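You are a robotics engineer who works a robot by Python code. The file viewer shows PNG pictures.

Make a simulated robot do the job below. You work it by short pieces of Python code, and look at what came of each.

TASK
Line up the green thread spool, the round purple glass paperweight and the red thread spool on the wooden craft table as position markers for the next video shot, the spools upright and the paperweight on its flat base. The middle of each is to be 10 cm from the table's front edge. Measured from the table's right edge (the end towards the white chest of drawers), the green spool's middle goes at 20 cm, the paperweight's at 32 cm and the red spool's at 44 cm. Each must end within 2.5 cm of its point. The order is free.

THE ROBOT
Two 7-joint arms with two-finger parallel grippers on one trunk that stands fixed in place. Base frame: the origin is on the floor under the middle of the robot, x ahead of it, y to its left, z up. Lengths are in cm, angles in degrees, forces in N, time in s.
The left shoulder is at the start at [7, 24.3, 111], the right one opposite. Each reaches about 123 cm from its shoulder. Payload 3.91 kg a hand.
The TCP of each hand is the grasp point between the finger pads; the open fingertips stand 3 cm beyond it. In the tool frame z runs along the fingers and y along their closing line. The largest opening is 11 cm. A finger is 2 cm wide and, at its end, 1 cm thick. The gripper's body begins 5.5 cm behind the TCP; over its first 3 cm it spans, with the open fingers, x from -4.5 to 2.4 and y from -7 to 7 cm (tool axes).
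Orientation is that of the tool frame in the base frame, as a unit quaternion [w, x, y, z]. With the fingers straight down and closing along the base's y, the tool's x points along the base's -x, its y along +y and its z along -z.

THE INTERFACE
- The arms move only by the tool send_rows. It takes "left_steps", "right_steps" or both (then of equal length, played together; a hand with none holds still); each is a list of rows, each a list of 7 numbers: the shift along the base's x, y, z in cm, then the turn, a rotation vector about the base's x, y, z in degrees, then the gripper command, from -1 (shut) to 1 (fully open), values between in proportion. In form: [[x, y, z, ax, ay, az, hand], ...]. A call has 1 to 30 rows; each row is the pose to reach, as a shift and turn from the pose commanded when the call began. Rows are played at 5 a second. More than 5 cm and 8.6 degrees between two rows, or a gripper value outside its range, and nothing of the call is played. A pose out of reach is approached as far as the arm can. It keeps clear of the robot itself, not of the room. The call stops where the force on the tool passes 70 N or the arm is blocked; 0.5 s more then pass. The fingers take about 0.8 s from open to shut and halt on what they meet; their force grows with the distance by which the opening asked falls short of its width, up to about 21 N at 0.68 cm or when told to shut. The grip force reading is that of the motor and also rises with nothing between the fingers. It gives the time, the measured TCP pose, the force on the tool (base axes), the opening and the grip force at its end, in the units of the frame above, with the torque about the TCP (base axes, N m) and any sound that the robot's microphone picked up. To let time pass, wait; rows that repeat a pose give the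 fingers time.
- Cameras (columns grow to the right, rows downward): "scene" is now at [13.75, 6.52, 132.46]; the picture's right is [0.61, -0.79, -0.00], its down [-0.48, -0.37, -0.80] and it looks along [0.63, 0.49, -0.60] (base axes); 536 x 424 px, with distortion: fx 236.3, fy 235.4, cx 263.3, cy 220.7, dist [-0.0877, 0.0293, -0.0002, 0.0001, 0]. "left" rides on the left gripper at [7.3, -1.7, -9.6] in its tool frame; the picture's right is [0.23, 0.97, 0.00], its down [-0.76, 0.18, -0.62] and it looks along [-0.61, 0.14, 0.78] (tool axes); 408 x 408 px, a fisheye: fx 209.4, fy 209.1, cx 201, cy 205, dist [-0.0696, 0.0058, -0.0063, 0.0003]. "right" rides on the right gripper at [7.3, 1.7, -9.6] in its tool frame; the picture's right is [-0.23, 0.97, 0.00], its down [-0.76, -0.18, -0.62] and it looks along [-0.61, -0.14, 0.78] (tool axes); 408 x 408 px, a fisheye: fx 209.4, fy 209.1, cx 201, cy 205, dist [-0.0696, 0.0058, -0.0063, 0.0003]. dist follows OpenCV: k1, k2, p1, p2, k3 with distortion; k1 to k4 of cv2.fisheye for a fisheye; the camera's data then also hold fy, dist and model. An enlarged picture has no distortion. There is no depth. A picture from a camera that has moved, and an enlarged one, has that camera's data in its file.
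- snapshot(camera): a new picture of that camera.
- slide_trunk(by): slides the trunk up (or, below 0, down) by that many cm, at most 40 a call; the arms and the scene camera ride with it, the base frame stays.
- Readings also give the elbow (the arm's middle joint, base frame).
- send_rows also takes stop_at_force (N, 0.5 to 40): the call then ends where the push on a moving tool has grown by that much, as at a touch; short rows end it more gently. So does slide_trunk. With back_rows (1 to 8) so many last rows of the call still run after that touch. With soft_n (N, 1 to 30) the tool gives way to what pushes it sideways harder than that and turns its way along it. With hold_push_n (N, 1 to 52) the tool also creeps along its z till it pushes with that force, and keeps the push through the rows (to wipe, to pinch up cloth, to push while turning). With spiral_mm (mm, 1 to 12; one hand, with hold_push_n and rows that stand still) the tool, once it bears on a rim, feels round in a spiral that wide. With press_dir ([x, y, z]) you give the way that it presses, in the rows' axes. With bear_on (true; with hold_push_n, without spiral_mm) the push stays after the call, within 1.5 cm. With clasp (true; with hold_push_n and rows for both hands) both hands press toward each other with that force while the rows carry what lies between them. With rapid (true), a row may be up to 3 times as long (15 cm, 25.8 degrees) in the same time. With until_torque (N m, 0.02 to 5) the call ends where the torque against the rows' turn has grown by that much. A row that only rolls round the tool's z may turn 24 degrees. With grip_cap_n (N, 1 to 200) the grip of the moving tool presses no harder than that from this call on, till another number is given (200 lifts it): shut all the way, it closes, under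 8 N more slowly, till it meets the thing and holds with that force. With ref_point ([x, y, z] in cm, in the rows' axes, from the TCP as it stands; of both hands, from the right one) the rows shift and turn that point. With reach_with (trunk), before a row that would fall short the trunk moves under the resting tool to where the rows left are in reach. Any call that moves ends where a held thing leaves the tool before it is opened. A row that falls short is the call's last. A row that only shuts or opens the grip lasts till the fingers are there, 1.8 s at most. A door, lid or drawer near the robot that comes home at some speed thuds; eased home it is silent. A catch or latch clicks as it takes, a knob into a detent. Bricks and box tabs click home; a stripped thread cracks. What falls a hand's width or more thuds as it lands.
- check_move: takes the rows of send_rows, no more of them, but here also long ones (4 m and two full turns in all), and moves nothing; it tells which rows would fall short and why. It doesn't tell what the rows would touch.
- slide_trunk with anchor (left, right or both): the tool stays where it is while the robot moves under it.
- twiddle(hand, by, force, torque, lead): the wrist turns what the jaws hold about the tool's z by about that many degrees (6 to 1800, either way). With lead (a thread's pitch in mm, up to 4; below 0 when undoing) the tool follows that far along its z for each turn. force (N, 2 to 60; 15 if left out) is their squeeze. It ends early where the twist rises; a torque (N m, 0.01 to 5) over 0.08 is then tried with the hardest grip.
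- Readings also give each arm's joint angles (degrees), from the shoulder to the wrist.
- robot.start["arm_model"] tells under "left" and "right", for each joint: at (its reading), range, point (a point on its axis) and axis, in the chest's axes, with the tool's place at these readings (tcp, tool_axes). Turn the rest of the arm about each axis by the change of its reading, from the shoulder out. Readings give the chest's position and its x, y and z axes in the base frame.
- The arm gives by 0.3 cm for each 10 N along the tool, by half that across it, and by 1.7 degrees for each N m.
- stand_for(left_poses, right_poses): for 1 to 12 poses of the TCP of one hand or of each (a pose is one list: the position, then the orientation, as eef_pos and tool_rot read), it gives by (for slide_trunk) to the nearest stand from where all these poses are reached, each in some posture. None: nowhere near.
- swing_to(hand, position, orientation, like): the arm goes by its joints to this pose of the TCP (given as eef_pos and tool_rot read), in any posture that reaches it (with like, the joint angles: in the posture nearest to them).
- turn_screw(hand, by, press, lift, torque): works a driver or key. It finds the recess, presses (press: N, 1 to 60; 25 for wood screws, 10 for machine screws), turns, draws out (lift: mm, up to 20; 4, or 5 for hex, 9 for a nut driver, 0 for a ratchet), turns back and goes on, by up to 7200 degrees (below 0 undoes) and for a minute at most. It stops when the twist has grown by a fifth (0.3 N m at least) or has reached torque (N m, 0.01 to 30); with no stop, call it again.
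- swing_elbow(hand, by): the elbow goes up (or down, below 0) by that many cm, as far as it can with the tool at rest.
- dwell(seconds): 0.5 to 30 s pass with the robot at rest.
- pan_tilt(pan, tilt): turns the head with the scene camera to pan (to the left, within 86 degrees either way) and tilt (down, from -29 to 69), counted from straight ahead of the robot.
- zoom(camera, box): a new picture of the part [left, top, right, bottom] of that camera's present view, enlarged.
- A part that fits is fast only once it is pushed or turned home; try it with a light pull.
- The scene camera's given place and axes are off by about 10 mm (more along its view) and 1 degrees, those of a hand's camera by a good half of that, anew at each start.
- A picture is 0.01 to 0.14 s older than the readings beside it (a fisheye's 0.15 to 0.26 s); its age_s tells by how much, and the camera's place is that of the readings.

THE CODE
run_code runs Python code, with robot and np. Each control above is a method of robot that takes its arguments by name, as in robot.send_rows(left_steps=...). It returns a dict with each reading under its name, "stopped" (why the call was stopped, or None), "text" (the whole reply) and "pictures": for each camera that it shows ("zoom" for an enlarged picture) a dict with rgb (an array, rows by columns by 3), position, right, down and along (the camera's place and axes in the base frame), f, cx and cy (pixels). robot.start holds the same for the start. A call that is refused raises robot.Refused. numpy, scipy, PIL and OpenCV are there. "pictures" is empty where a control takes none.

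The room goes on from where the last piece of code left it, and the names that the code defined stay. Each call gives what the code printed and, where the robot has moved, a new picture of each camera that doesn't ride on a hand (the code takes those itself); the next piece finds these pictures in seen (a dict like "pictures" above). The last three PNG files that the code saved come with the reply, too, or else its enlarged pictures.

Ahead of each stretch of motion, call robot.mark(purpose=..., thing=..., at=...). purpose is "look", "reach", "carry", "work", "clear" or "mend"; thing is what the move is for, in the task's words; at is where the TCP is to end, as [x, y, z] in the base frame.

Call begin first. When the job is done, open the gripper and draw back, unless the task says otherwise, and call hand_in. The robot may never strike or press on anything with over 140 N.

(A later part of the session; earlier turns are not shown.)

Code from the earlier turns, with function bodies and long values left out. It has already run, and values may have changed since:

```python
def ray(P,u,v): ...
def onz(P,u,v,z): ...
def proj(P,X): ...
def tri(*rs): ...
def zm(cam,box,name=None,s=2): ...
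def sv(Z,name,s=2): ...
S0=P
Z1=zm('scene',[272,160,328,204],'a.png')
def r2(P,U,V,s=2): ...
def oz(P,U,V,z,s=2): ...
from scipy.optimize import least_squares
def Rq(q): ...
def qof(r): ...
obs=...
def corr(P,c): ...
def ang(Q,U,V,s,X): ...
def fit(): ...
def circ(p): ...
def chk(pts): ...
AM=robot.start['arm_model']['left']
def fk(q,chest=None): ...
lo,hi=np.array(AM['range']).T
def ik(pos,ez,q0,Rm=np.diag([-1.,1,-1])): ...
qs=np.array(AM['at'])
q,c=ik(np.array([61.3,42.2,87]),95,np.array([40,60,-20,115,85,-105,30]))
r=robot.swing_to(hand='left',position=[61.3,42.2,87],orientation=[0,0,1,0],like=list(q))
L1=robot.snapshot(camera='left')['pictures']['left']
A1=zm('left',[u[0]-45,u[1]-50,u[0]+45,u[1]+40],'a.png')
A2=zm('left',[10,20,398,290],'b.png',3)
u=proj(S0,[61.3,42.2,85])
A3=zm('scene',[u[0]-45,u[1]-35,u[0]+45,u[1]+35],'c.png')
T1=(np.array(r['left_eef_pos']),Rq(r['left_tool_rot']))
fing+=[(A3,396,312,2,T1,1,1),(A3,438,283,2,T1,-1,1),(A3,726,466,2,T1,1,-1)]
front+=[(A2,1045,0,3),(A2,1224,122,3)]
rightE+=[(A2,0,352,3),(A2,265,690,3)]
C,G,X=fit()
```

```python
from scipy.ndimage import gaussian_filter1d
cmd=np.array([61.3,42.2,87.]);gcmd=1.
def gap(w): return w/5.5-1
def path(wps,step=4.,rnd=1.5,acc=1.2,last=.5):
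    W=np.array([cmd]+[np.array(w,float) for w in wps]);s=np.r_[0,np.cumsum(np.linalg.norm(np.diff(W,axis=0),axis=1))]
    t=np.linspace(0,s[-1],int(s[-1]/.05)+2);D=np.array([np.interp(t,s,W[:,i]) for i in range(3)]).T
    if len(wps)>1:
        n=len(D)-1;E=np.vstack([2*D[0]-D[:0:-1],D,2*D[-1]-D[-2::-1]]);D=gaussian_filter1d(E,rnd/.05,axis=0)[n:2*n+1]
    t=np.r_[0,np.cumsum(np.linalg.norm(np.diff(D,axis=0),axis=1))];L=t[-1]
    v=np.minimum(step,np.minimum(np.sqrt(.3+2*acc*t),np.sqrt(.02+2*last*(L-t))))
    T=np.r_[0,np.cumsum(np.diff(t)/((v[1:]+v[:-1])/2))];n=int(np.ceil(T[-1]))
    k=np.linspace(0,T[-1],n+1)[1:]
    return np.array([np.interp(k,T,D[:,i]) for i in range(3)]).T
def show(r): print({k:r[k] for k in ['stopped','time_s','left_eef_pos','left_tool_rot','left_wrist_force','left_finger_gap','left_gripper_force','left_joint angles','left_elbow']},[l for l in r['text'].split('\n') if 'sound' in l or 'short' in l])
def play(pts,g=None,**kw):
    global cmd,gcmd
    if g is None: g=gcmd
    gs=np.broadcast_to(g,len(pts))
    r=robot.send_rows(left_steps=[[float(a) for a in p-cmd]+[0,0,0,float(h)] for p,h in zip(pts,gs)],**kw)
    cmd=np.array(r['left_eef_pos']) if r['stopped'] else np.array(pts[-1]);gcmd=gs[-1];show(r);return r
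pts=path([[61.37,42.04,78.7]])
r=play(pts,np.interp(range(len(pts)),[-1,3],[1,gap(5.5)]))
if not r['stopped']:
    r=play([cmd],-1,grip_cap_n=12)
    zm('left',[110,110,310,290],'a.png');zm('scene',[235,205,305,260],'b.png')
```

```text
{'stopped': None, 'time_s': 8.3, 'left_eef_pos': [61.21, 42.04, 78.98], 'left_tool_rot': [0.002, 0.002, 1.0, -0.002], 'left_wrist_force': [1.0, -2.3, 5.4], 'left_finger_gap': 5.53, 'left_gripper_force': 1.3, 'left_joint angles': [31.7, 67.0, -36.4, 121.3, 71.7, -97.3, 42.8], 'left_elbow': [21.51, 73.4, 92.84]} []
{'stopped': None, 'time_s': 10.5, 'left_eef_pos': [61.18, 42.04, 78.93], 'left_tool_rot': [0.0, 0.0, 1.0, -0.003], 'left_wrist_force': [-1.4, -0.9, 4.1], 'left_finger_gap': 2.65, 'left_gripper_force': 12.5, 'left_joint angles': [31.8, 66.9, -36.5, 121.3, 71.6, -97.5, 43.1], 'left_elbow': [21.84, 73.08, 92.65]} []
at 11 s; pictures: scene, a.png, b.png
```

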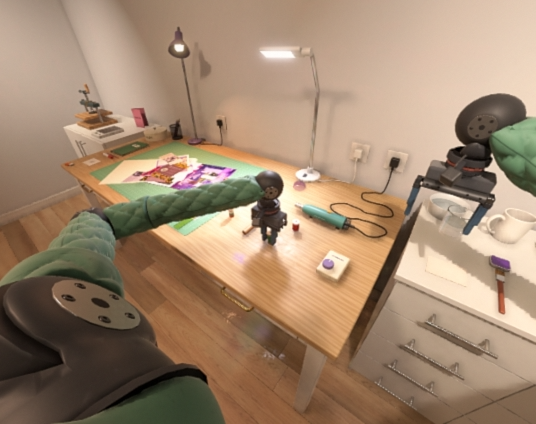

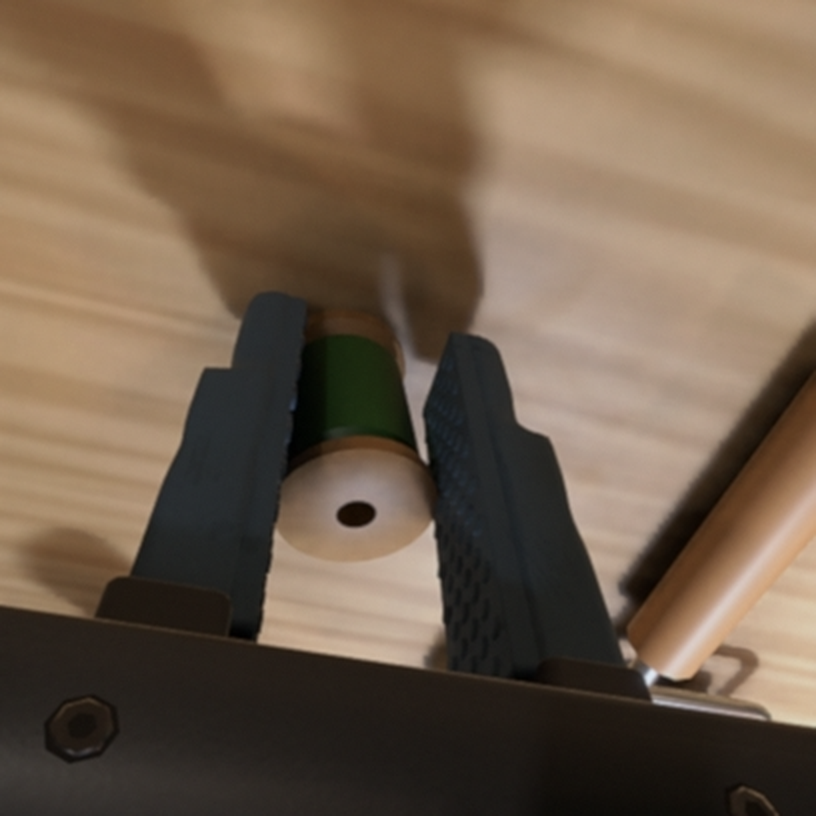

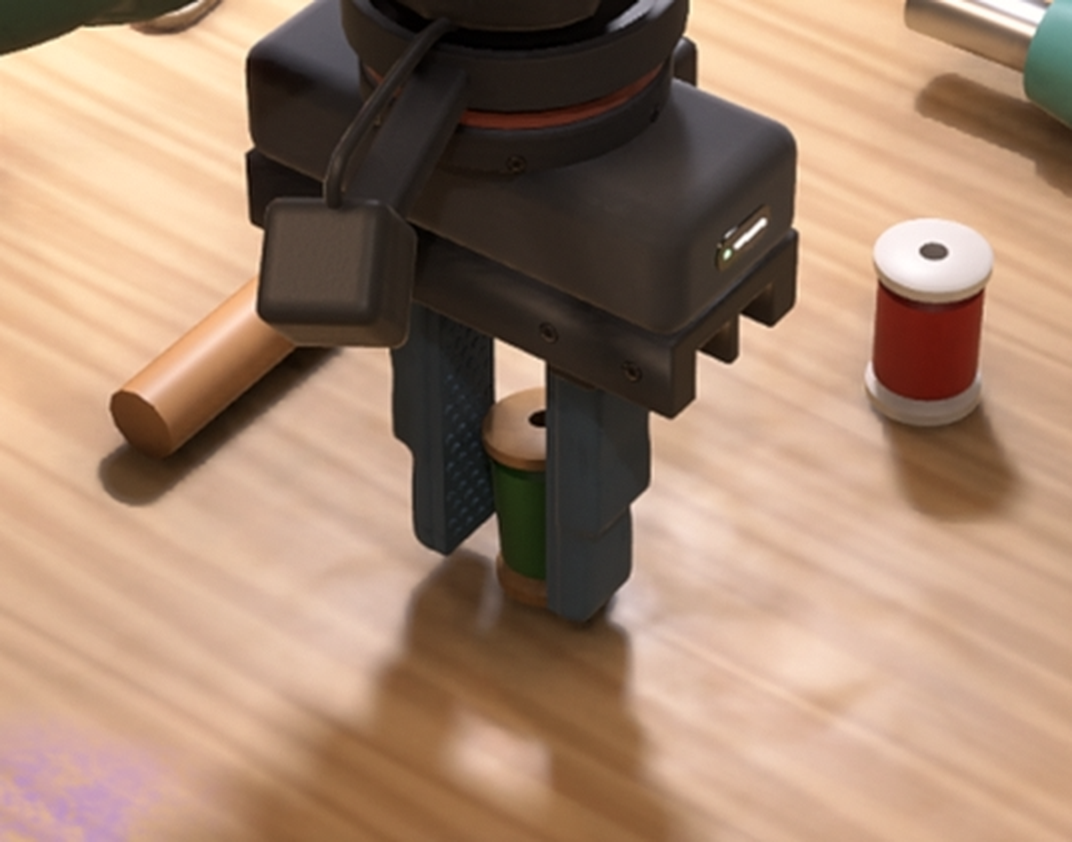

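```python
def target(d):
    th=np.radians(G[3]);n1=np.array([np.cos(th),np.sin(th)]);n2=np.array([-n1[1],n1[0]])
    return G[1:3]+10*n1+d*n2
tg=target(20);print(tg,target(32),target(44))
robot.mark(purpose='carry',thing='green thread spool',at=[*tg,78.7])
r=play(path([[61.37,42.04,83],[*tg,83],[*tg,78.7]],step=3.5,last=.35))
B1=zm('left',[110,110,310,290],'a.png');B1['cam']=1
u=proj(S0,[*tg,78]);B2=zm('scene',[u[0]-35,u[1]-30,u[0]+35,u[1]+25],'b.png');B2['cam']=0
B3=zm('left',[0,0,408,220],'c.png',3);B3['cam']=1
```

```text
[50.07 27.15] [50.15 39.15] [50.23 51.15]
{'stopped': None, 'time_s': 13.4, 'left_eef_pos': [49.98, 27.2, 78.82], 'left_tool_rot': [0.0, 0.0, 1.0, -0.003], 'left_wrist_force': [-1.0, -0.4, 2.5], 'left_finger_gap': 2.65, 'left_gripper_force': 12.2, 'left_joint angles': [37.6, 62.0, -49.6, 138.3, 68.7, -100.5, 65.8], 'left_elbow': [25.84, 70.44, 90.32]} []
at 13 s; pictures: scene, a.png, b.png, c.png
```

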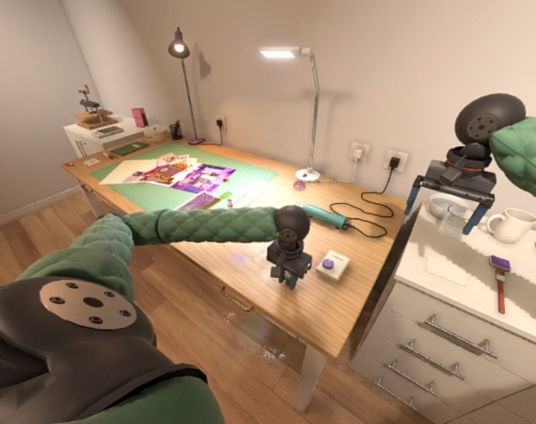

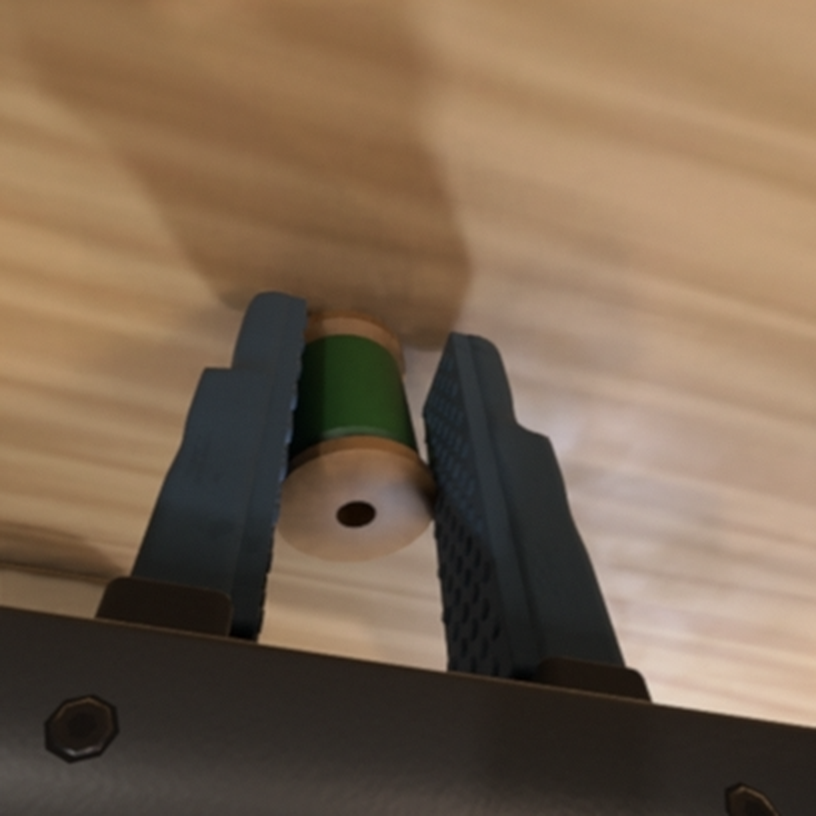

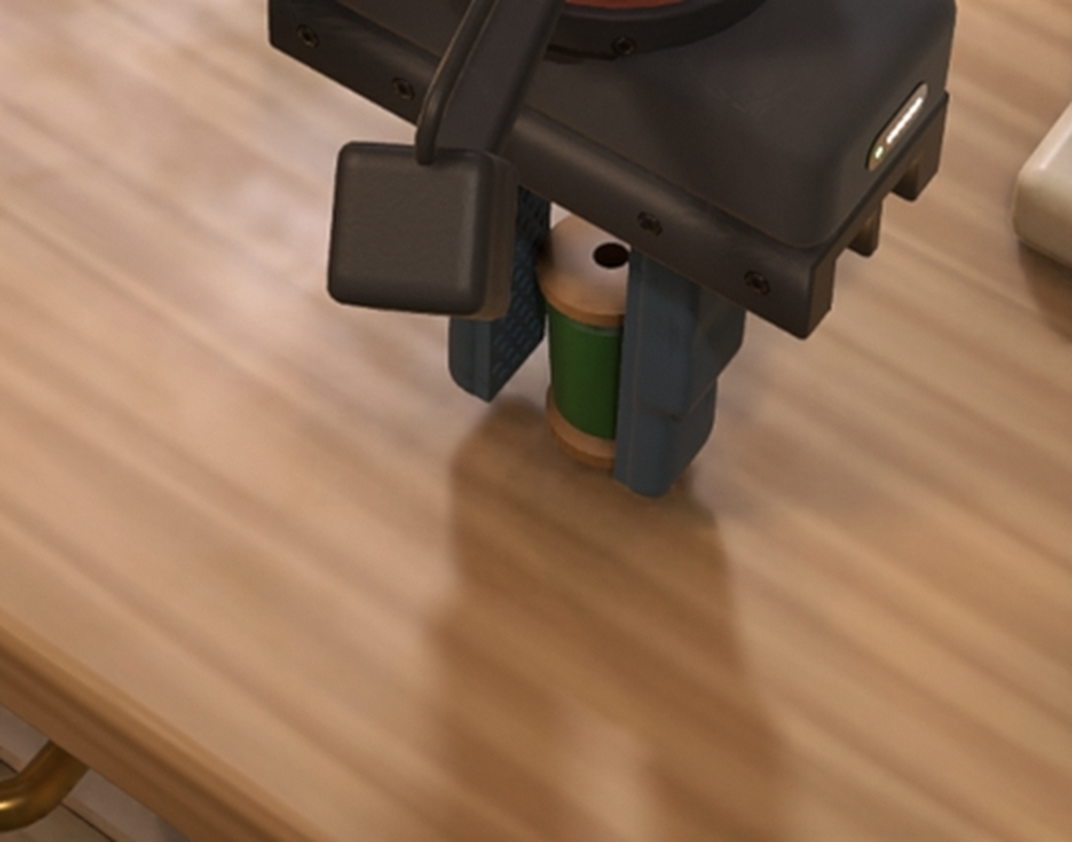

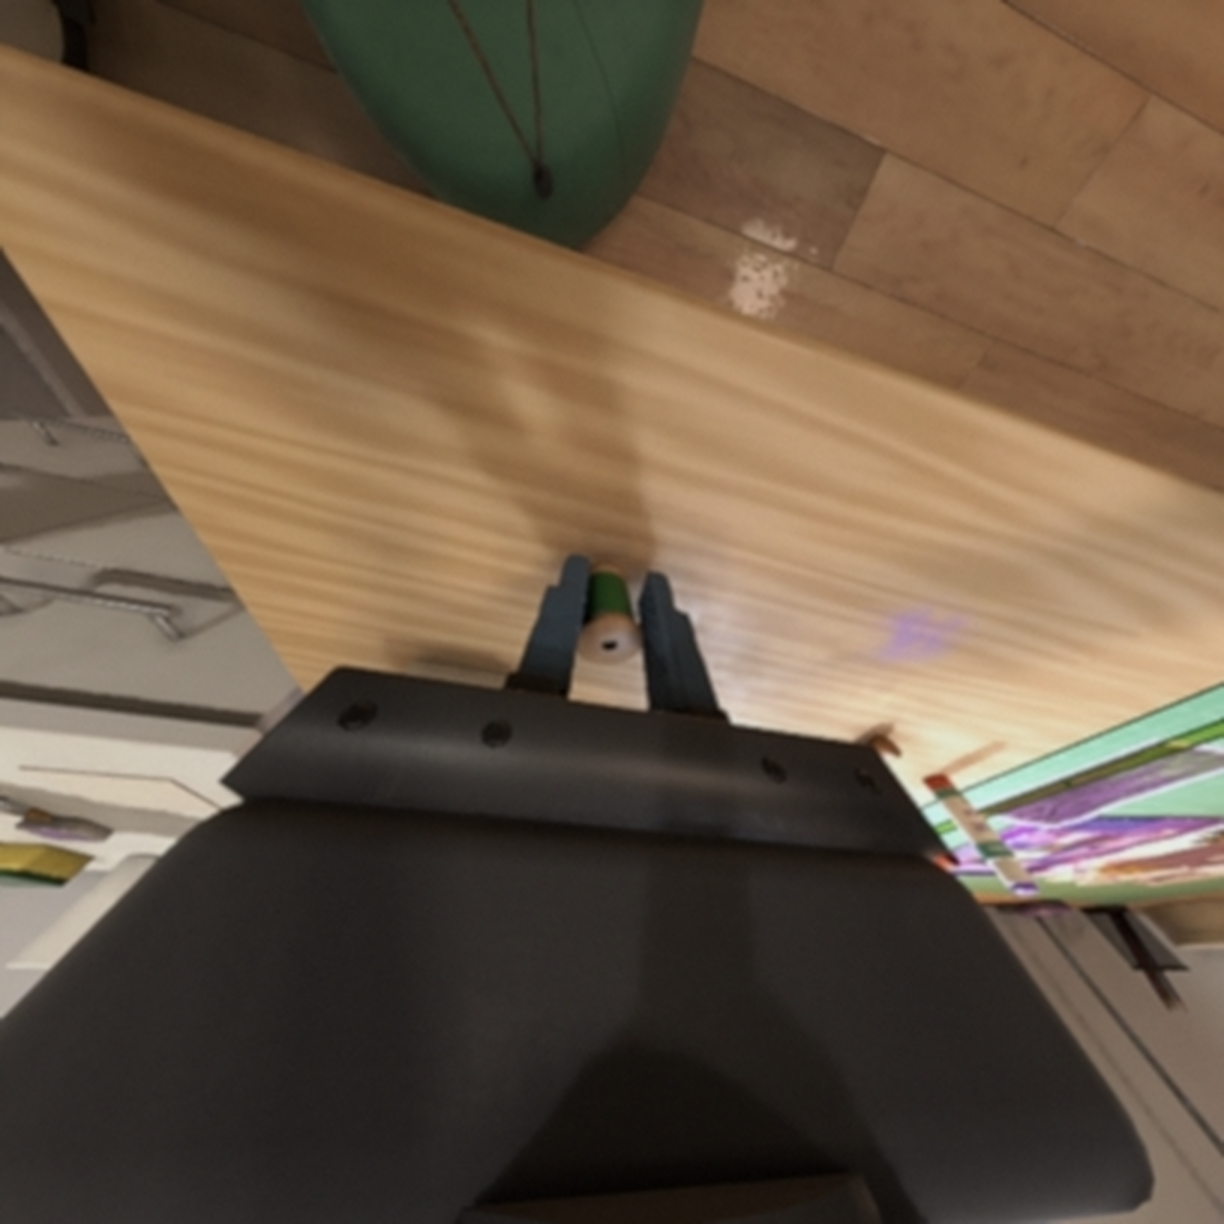

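```python
b3=corr(B3,C);zt=G[0]
fe=np.array([oz(b3,*uv,zt-.15,3) for uv in [(0,43),(580,252),(1224,488)]]);re=np.array([oz(b3,*uv,zt-.15,3) for uv in [(0,247),(302,690)]]);print(fe,re)
pw=np.mean([oz(corr(Z1,C),*uv,zt) for uv in [(403,538),(643,541),(523,481),(525,598)]],0);print(pw)
assert abs(fe[:,0].mean()-40)<.8 and abs(re[:,1].mean()-7.2)<.8
robot.mark(purpose='clear',thing='green thread spool',at=[*tg,85])
r=play([cmd,cmd],[gap(3.6),gap(6)])
robot.mark(purpose='reach',thing='round purple glass paperweight',at=[pw[0],pw[1],78.2])
pts=path([[*tg,88.5],[pw[0]-5,pw[1]-1.5,88.5],[pw[0]-.3,pw[1],85]],step=4.5,rnd=2)
print(len(pts))
r=play(pts,np.interp(range(len(pts)),[5,12],[gap(6),gap(9)]))
L2=robot.snapshot(camera='left')['pictures']['left'];L2['cam']=1
u=proj(corr(L2,C),pw+[0,0,1.5])
D1=zm('left',[u[0]-70,u[1]-60,u[0]+70,u[1]+80],'a.png');D1['cam']=1
u=proj(S0,pw+[0,0,5]);D2=zm('scene',[u[0]-35,u[1]-30,u[0]+35,u[1]+25],'b.png');D2['cam']=0
D3=zm('scene',[190,120,380,310],'c.png');D3['cam']=0
```

```text
[[40.13 10.57 74.79]
 [40.15 23.84 74.79]
 [40.29 50.97 74.79]] [[43.86  7.46 74.79]
 [64.96  7.38 74.79]]
[100.2   52.96  74.94]
{'stopped': None, 'time_s': 14.3, 'left_eef_pos': [49.99, 27.32, 78.69], 'left_tool_rot': [0.0, 0.0, 1.0, -0.004], 'left_wrist_force': [0.5, 0.3, -0.3], 'left_finger_gap': 5.94, 'left_gripper_force': 0.0, 'left_joint angles': [37.5, 62.1, -49.5, 138.2, 68.7, -100.3, 65.7], 'left_elbow': [25.88, 70.8, 90.29]} []
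21
{'stopped': None, 'time_s': 18.8, 'left_eef_pos': [99.89, 52.95, 85.01], 'left_tool_rot': [-0.001, 0.001, 1.0, 0.0], 'left_wrist_force': [-0.5, 0.1, -0.1], 'left_finger_gap': 8.95, 'left_gripper_force': 0.1, 'left_joint angles': [71.9, 39.5, -56.3, 53.5, 65.4, -98.0, 7.9], 'left_elbow': [48.92, 56.33, 99.67]} []
at 19 s; pictures: scene, a.png, b.png, c.png
```

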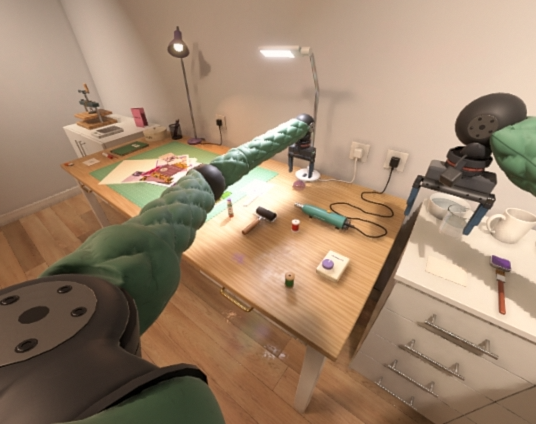

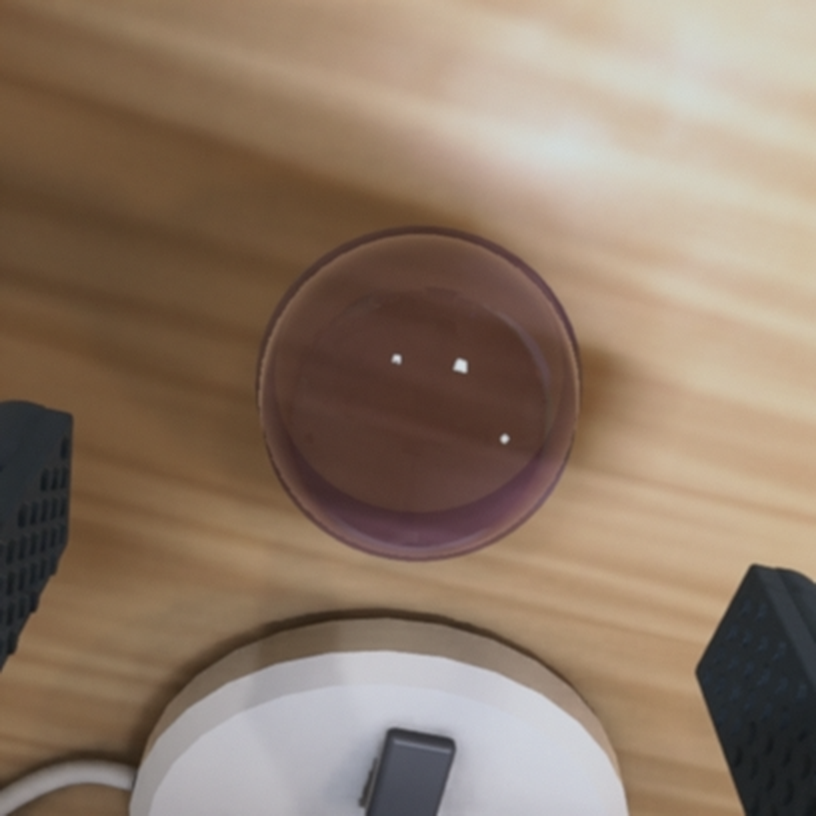

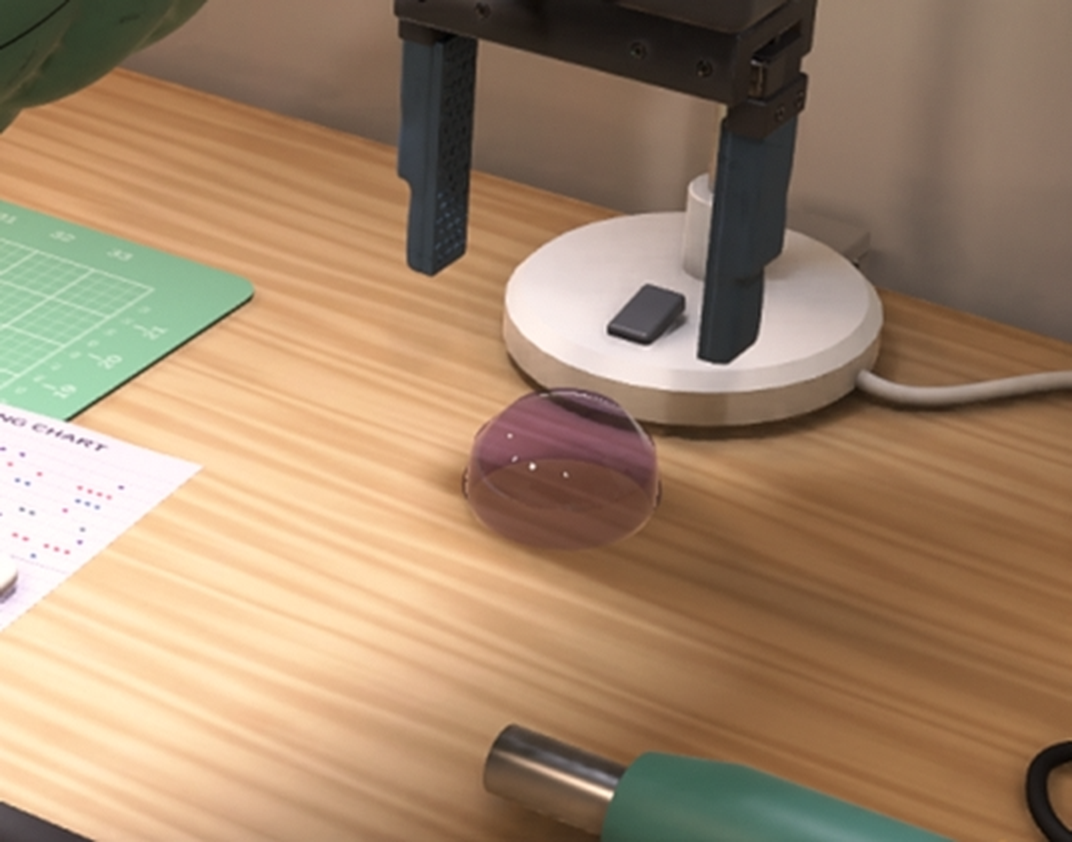

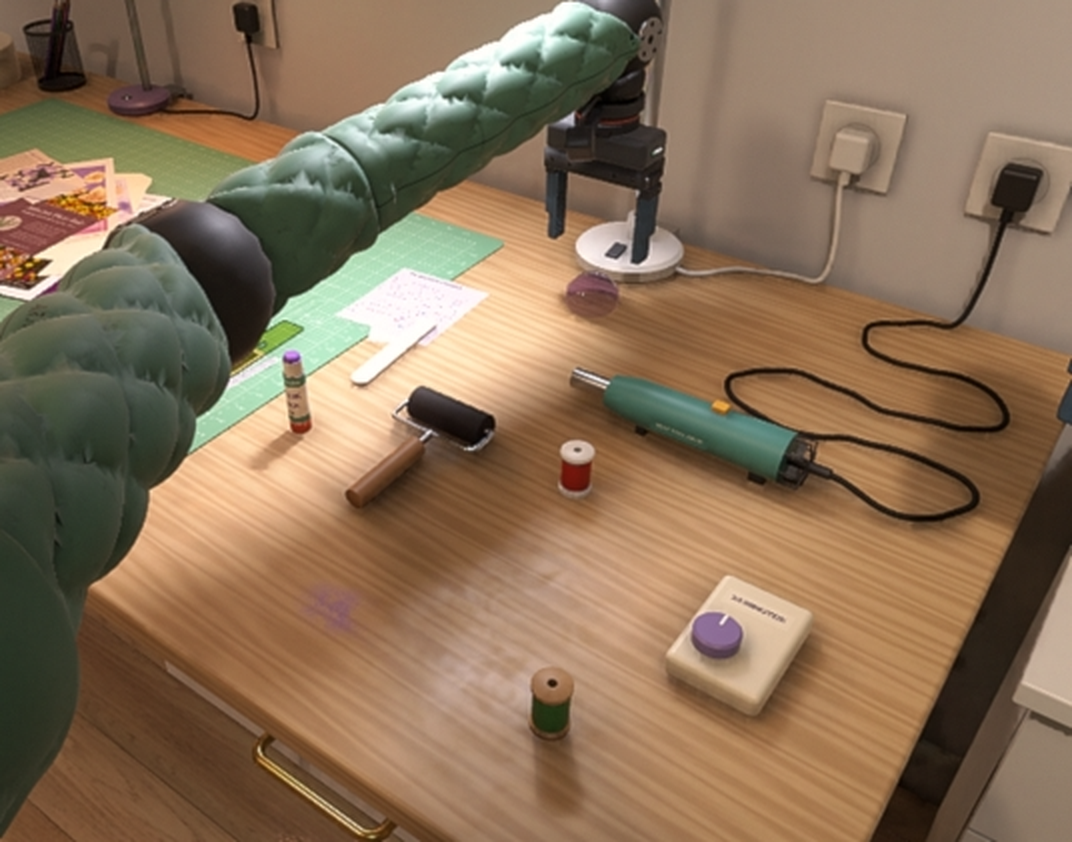

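```python
d1=corr(D1,C)
base=[(420,235),(415,512),(330,263),(520,272),(330,490),(500,487)]
ring=[(420,227),(256,390),(582,390),(305,275),(535,274)]
for z in (74.7,75,75.3):
    print(z,circ(np.array([oz(d1,*uv,z)[:2] for uv in base])),circ(np.array([oz(d1,*uv,z+.6)[:2] for uv in ring])))
cc=circ(np.array([oz(d1,*uv,75)[:2] for uv in base]))[0]
o=d1['position'];d=np.r_[cc,75]-o;d/=np.linalg.norm(d)
d2=corr(D2,C)
print(tri((o,d),r2(d2,562,504)))
T2=(np.array(r['left_eef_pos']),Rq(r['left_tool_rot']))
for a,b in [(1,1),(-1,1),(1,-1)]: print(proj(d2,T2[0]+T2[1].apply([a*.97,b*4.55,2.95]))*2+.5)
print('green now',oz(corr(D3,C),552,683,79.27))
```

```text
74.7 (array([100.5 ,  53.17]), np.float64(2.8457034061804616)) (array([100.51,  53.23]), np.float64(3.113226125107495))
75 (array([100.38,  53.14]), np.float64(2.8010765405864726)) (array([100.38,  53.2 ]), np.float64(3.0628230558563048))
75.3 (array([100.26,  53.11]), np.float64(2.756449674991219)) (array([100.26,  53.17]), np.float64(3.0124199866077572))
(array([100.5 ,  53.17,  74.73]), [np.float64(0.005300072619147382), np.float64(0.005300072619146773)])
[428.59 273.73]
[462.64 250.16]
[692.67 355.6 ]
green now [50.83 26.97 79.27]
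at 19 s; pictures: none, as the robot has not moved
```

```python
robot.mark(purpose='reach',thing='round purple glass paperweight',at=[100.45,53.2,78.0])
r=play(path([[100.45,53.2,81],[100.45,53.2,78.0]],rnd=1,last=.25),gap(8.5),stop_at_force=6)
E1=zm('left',[80,100,330,290],'a.png')
u=proj(S0,pw+[0,0,2]);E2=zm('scene',[u[0]-25,u[1]-20,u[0]+25,u[1]+20],'b.png');E2['cam']=0
E3=zm('right',[370,182,402,214],'c.png',2)
```

```text
{'stopped': None, 'time_s': 22.2, 'left_eef_pos': [100.52, 53.11, 78.02], 'left_tool_rot': [-0.001, 0.001, 1.0, 0.0], 'left_wrist_force': [1.0, -0.6, 1.5], 'left_finger_gap': 8.45, 'left_gripper_force': 0.0, 'left_joint angles': [69.2, 37.9, -57.7, 49.4, 65.1, -92.7, 6.1], 'left_elbow': [49.54, 55.08, 96.97]} []
at 22 s; pictures: scene, a.png, b.png, c.png
```

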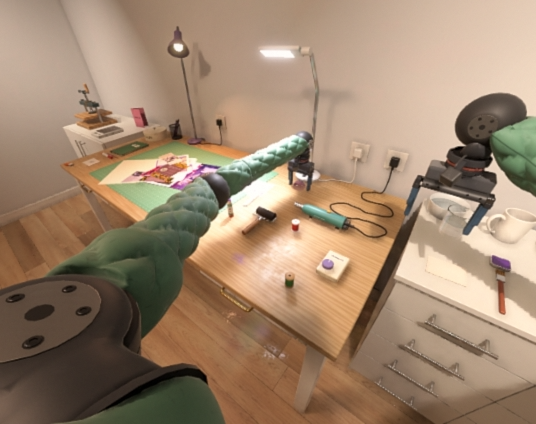

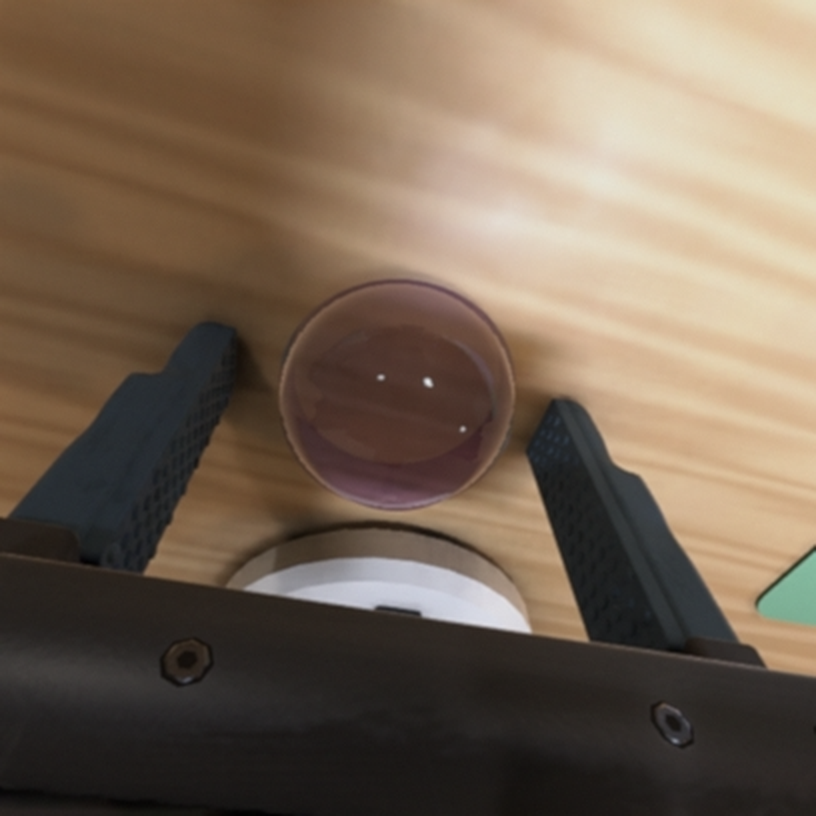

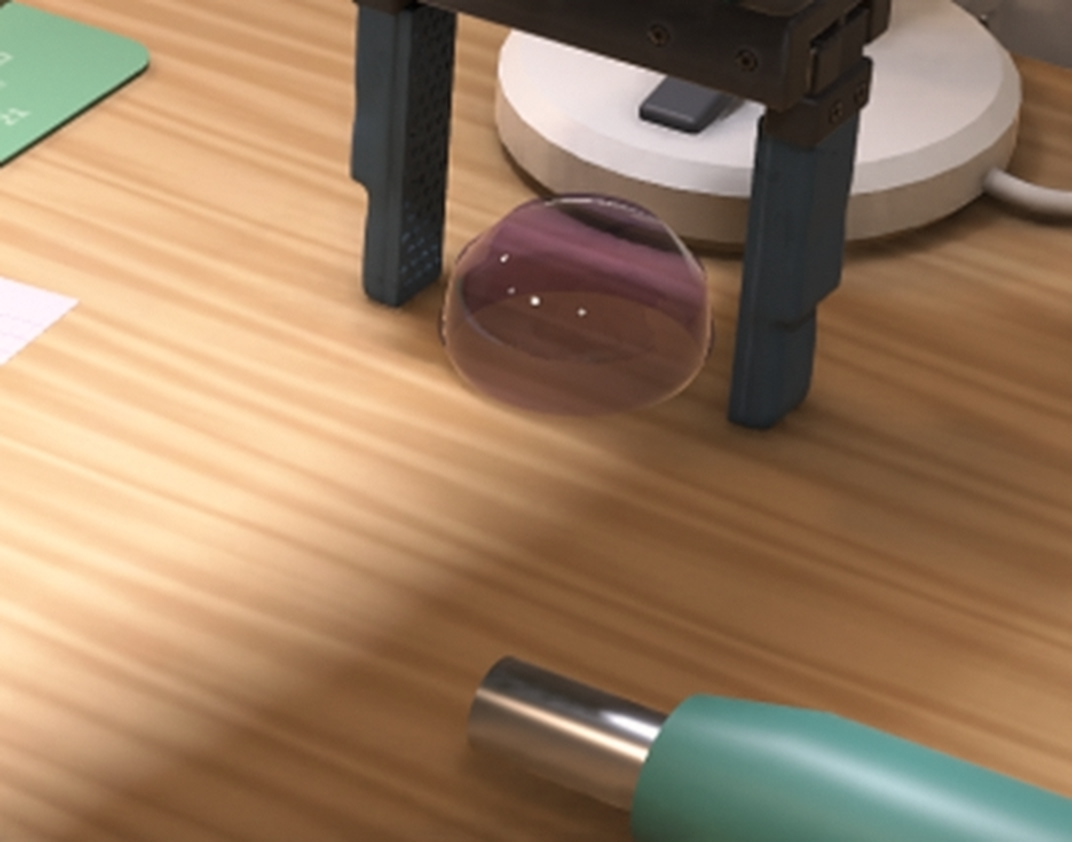

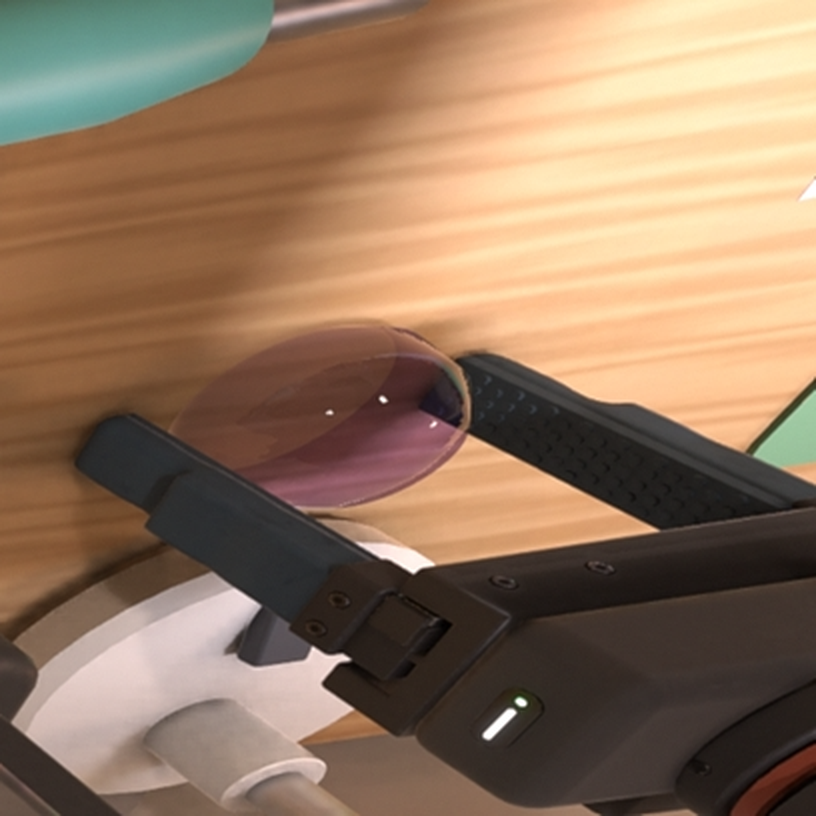

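```python
r=play([cmd+[-.2,0,0]],-1,grip_cap_n=20)
zpick=r['left_eef_pos'][2]
if r['left_gripper_force']<15:
    r=play([cmd],-1)
tp=target(32)+[.1,.1]
if 5.5<r['left_finger_gap']<6.4:
    robot.mark(purpose='carry',thing='round purple glass paperweight',at=[*tp,78.0])
    r=play(path([cmd+[0,0,2.5]],acc=.5))
E1=zm('left',[80,100,330,290],'a.png')
E2=zm('scene',[u[0]-25,u[1]-20,u[0]+25,u[1]+20],'b.png')
```

```text
{'stopped': None, 'time_s': 23.2, 'left_eef_pos': [100.36, 53.3, 78.07], 'left_tool_rot': [-0.001, 0.002, 1.0, 0.001], 'left_wrist_force': [-0.2, -1.6, -0.2], 'left_finger_gap': 6.04, 'left_gripper_force': 20.6, 'left_joint angles': [69.0, 38.1, -57.7, 49.9, 65.1, -92.8, 6.2], 'left_elbow': [49.24, 54.95, 96.69]} []
{'stopped': None, 'time_s': 24.3, 'left_eef_pos': [100.33, 53.31, 80.44], 'left_tool_rot': [-0.001, 0.002, 1.0, 0.001], 'left_wrist_force': [0.7, 0.0, -2.1], 'left_finger_gap': 6.04, 'left_gripper_force': 21.3, 'left_joint angles': [70.0, 38.6, -57.1, 51.0, 65.1, -94.6, 6.6], 'left_elbow': [48.94, 55.84, 98.1]} []
at 24 s; pictures: scene, a.png, b.png
```

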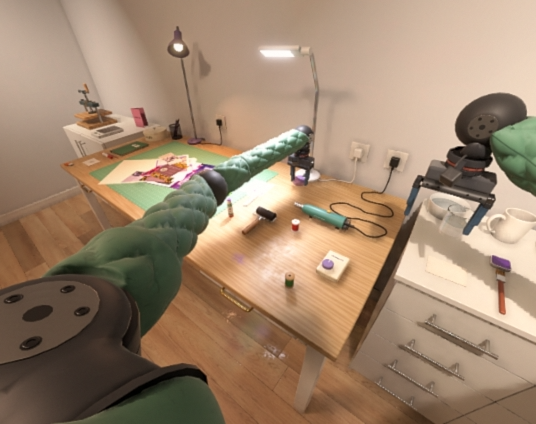

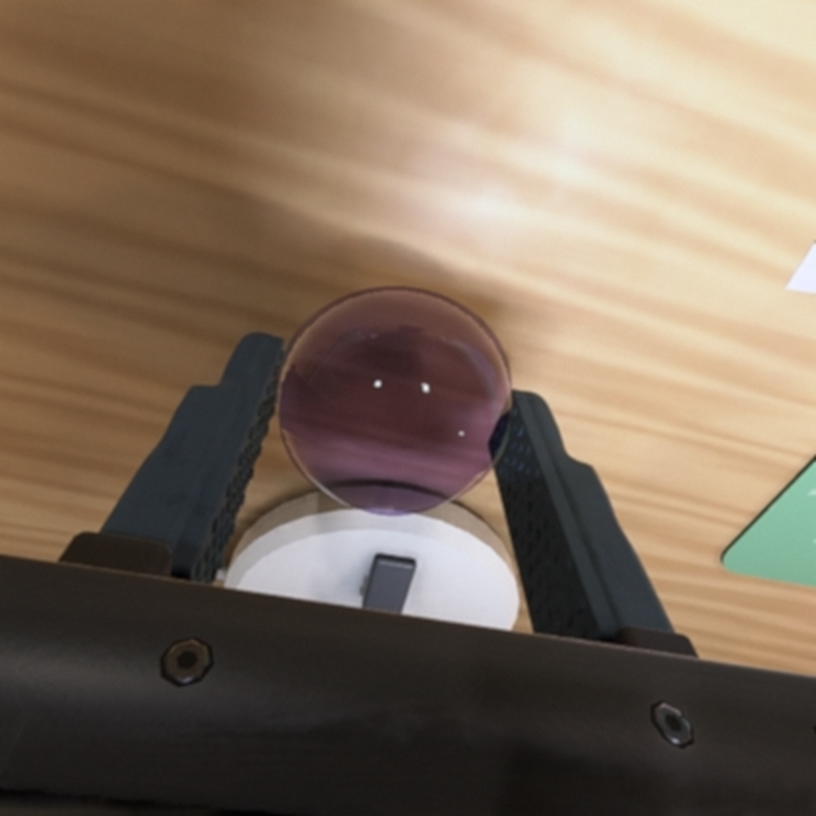

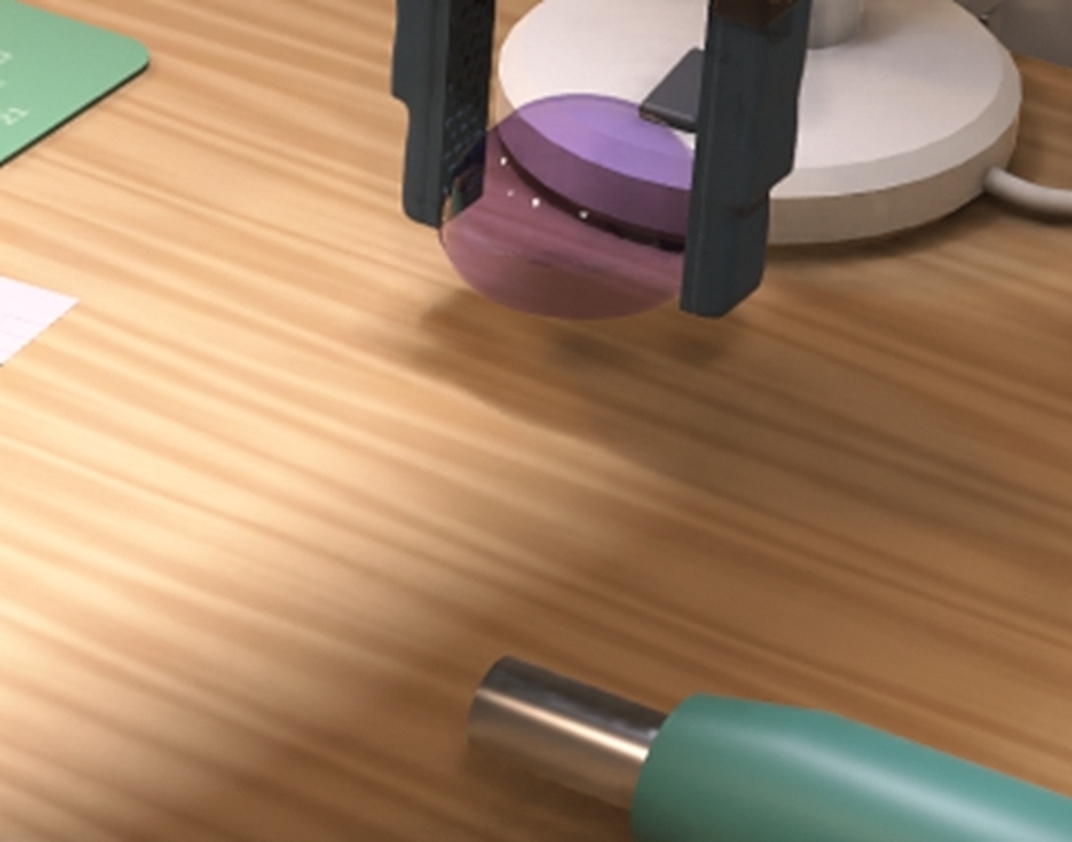

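```python
pts=path([[97,52.3,85.5],[tp[0]+9,tp[1]+2.5,85.5],[*tp,82],[*tp,78.7]],step=3.2,rnd=2,acc=.5,last=.35);print(len(pts))
r=play(pts)
if not r['stopped'] and r['left_finger_gap']>5.7:
    r=play([np.r_[tp,z] for z in (78.45,78.25,78.1,77.95)],stop_at_force=4)
E1=zm('left',[80,100,330,290],'a.png')
u=proj(S0,[*tp,78]);E2=zm('scene',[u[0]-35,u[1]-30,u[0]+50,u[1]+35],'b.png');E2['cam']=0
```

```text
25
{'stopped': None, 'time_s': 29.6, 'left_eef_pos': [50.19, 39.23, 78.73], 'left_tool_rot': [-0.001, 0.002, 1.0, 0.0], 'left_wrist_force': [-0.3, 0.0, -2.1], 'left_finger_gap': 6.04, 'left_gripper_force': 20.8, 'left_joint angles': [39.9, 79.3, -54.0, 135.3, 74.1, -86.3, 53.4], 'left_elbow': [16.89, 76.8, 102.33]} []
{'stopped': None, 'time_s': 30.7, 'left_eef_pos': [50.16, 39.15, 77.99], 'left_tool_rot': [-0.001, 0.002, 1.0, 0.001], 'left_wrist_force': [-0.2, 0.7, -0.3], 'left_finger_gap': 6.04, 'left_gripper_force': 20.5, 'left_joint angles': [39.4, 79.0, -54.3, 134.9, 73.4, -86.0, 53.4], 'left_elbow': [17.07, 76.6, 102.1]} []
at 31 s; pictures: scene, a.png, b.png
```

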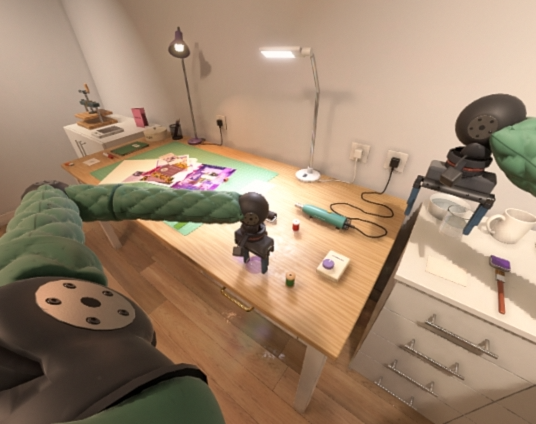

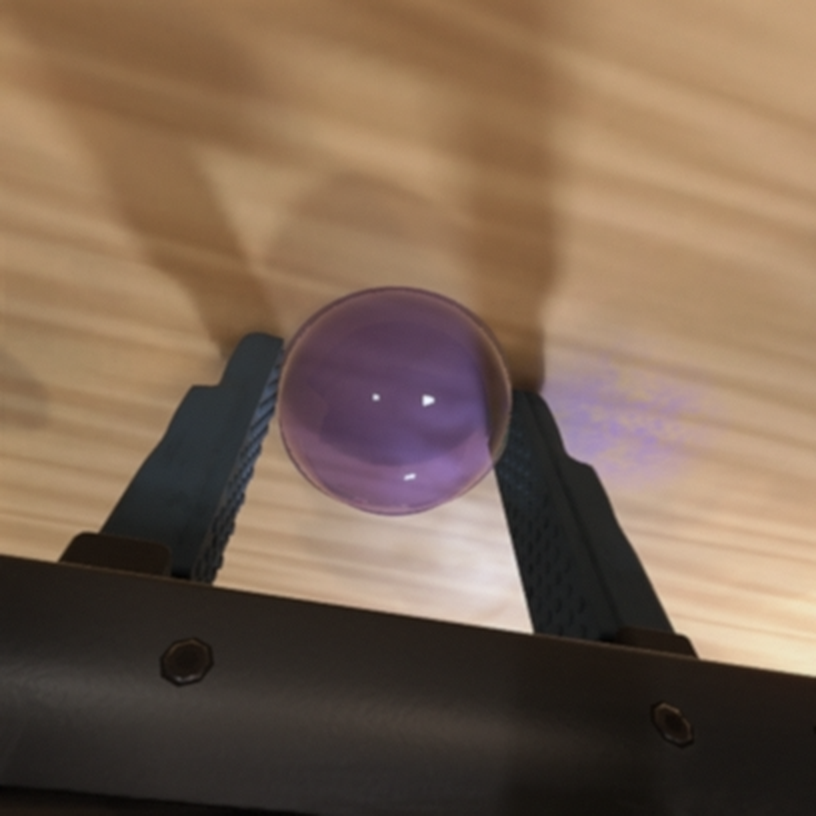

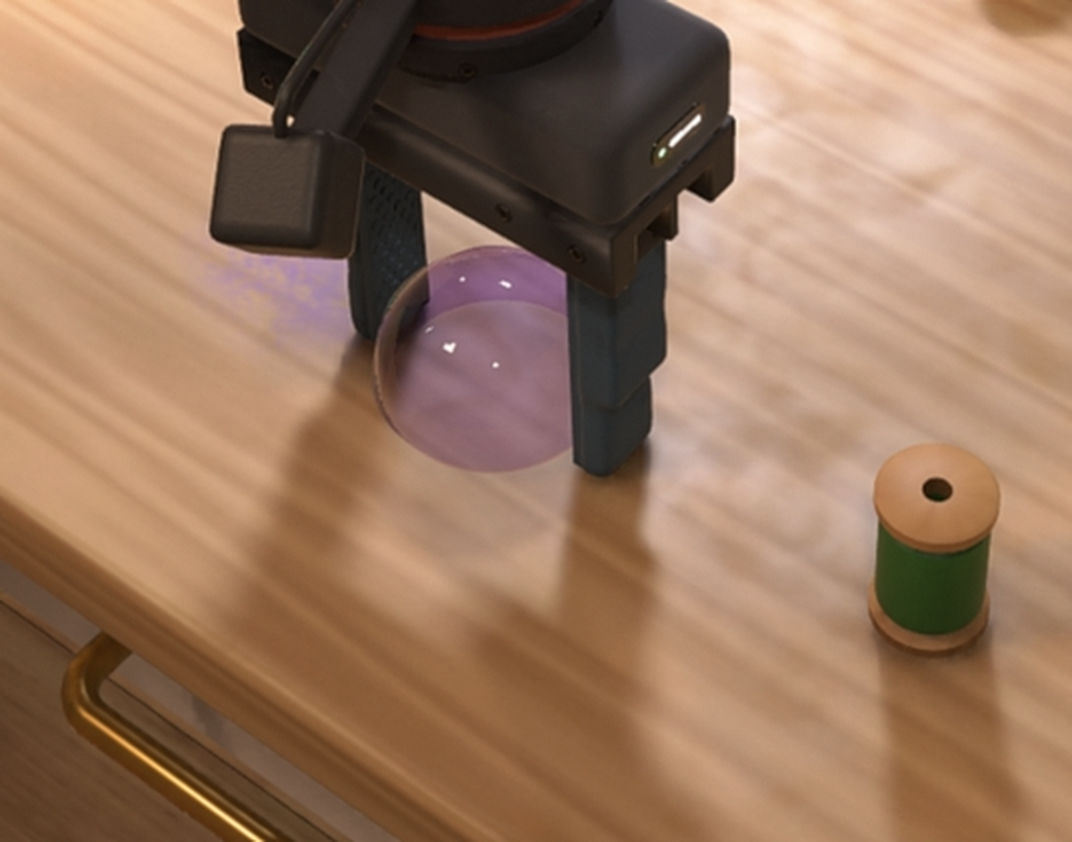

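```python
print('green',oz(corr(E2,C),937,489,79.27))
robot.mark(purpose='clear',thing='round purple glass paperweight',at=[*tp,85])
r=play([cmd,cmd],[gap(7),gap(8.8)])
rd=X['red'][:2]
robot.mark(purpose='reach',thing='red thread spool',at=[*rd,78.2])
pts=path([[*tp,86],[rd[0]-2,rd[1],86],[*rd,84]],step=4,rnd=1.8)
r=play(pts,np.interp(pts[:,0],[57,68],[gap(8.8),gap(5.5)]))
L3=robot.snapshot(camera='left')['pictures']['left'];L3['cam']=1
u=proj(corr(L3,C),X['red'])
F1=zm('left',[u[0]-70,u[1]-60,u[0]+70,u[1]+80],'a.png');F1['cam']=1
print(proj(corr(F1,C),X['red'])*2+.5)
F2=zm('scene',[210,190,340,300],'b.png');F2['cam']=0
```

```text
green [50.83 26.92 79.27]
{'stopped': None, 'time_s': 32.1, 'left_eef_pos': [50.17, 39.19, 77.96], 'left_tool_rot': [-0.002, 0.002, 1.0, 0.0], 'left_wrist_force': [-0.5, 0.0, 1.6], 'left_finger_gap': 8.84, 'left_gripper_force': 0.1, 'left_joint angles': [39.4, 79.0, -54.3, 134.8, 73.5, -85.9, 53.3], 'left_elbow': [17.07, 76.6, 102.1]} []
{'stopped': None, 'time_s': 35.0, 'left_eef_pos': [72.5, 38.11, 84.03], 'left_tool_rot': [-0.001, -0.001, 1.0, 0.001], 'left_wrist_force': [-0.1, -0.2, 0.2], 'left_finger_gap': 5.49, 'left_gripper_force': 0.0, 'left_joint angles': [54.8, 58.8, -52.9, 109.3, 74.8, -101.0, 43.5], 'left_elbow': [33.56, 69.0, 95.09]} []
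[405.43 384.94]
at 35 s; pictures: scene, a.png, b.png
```

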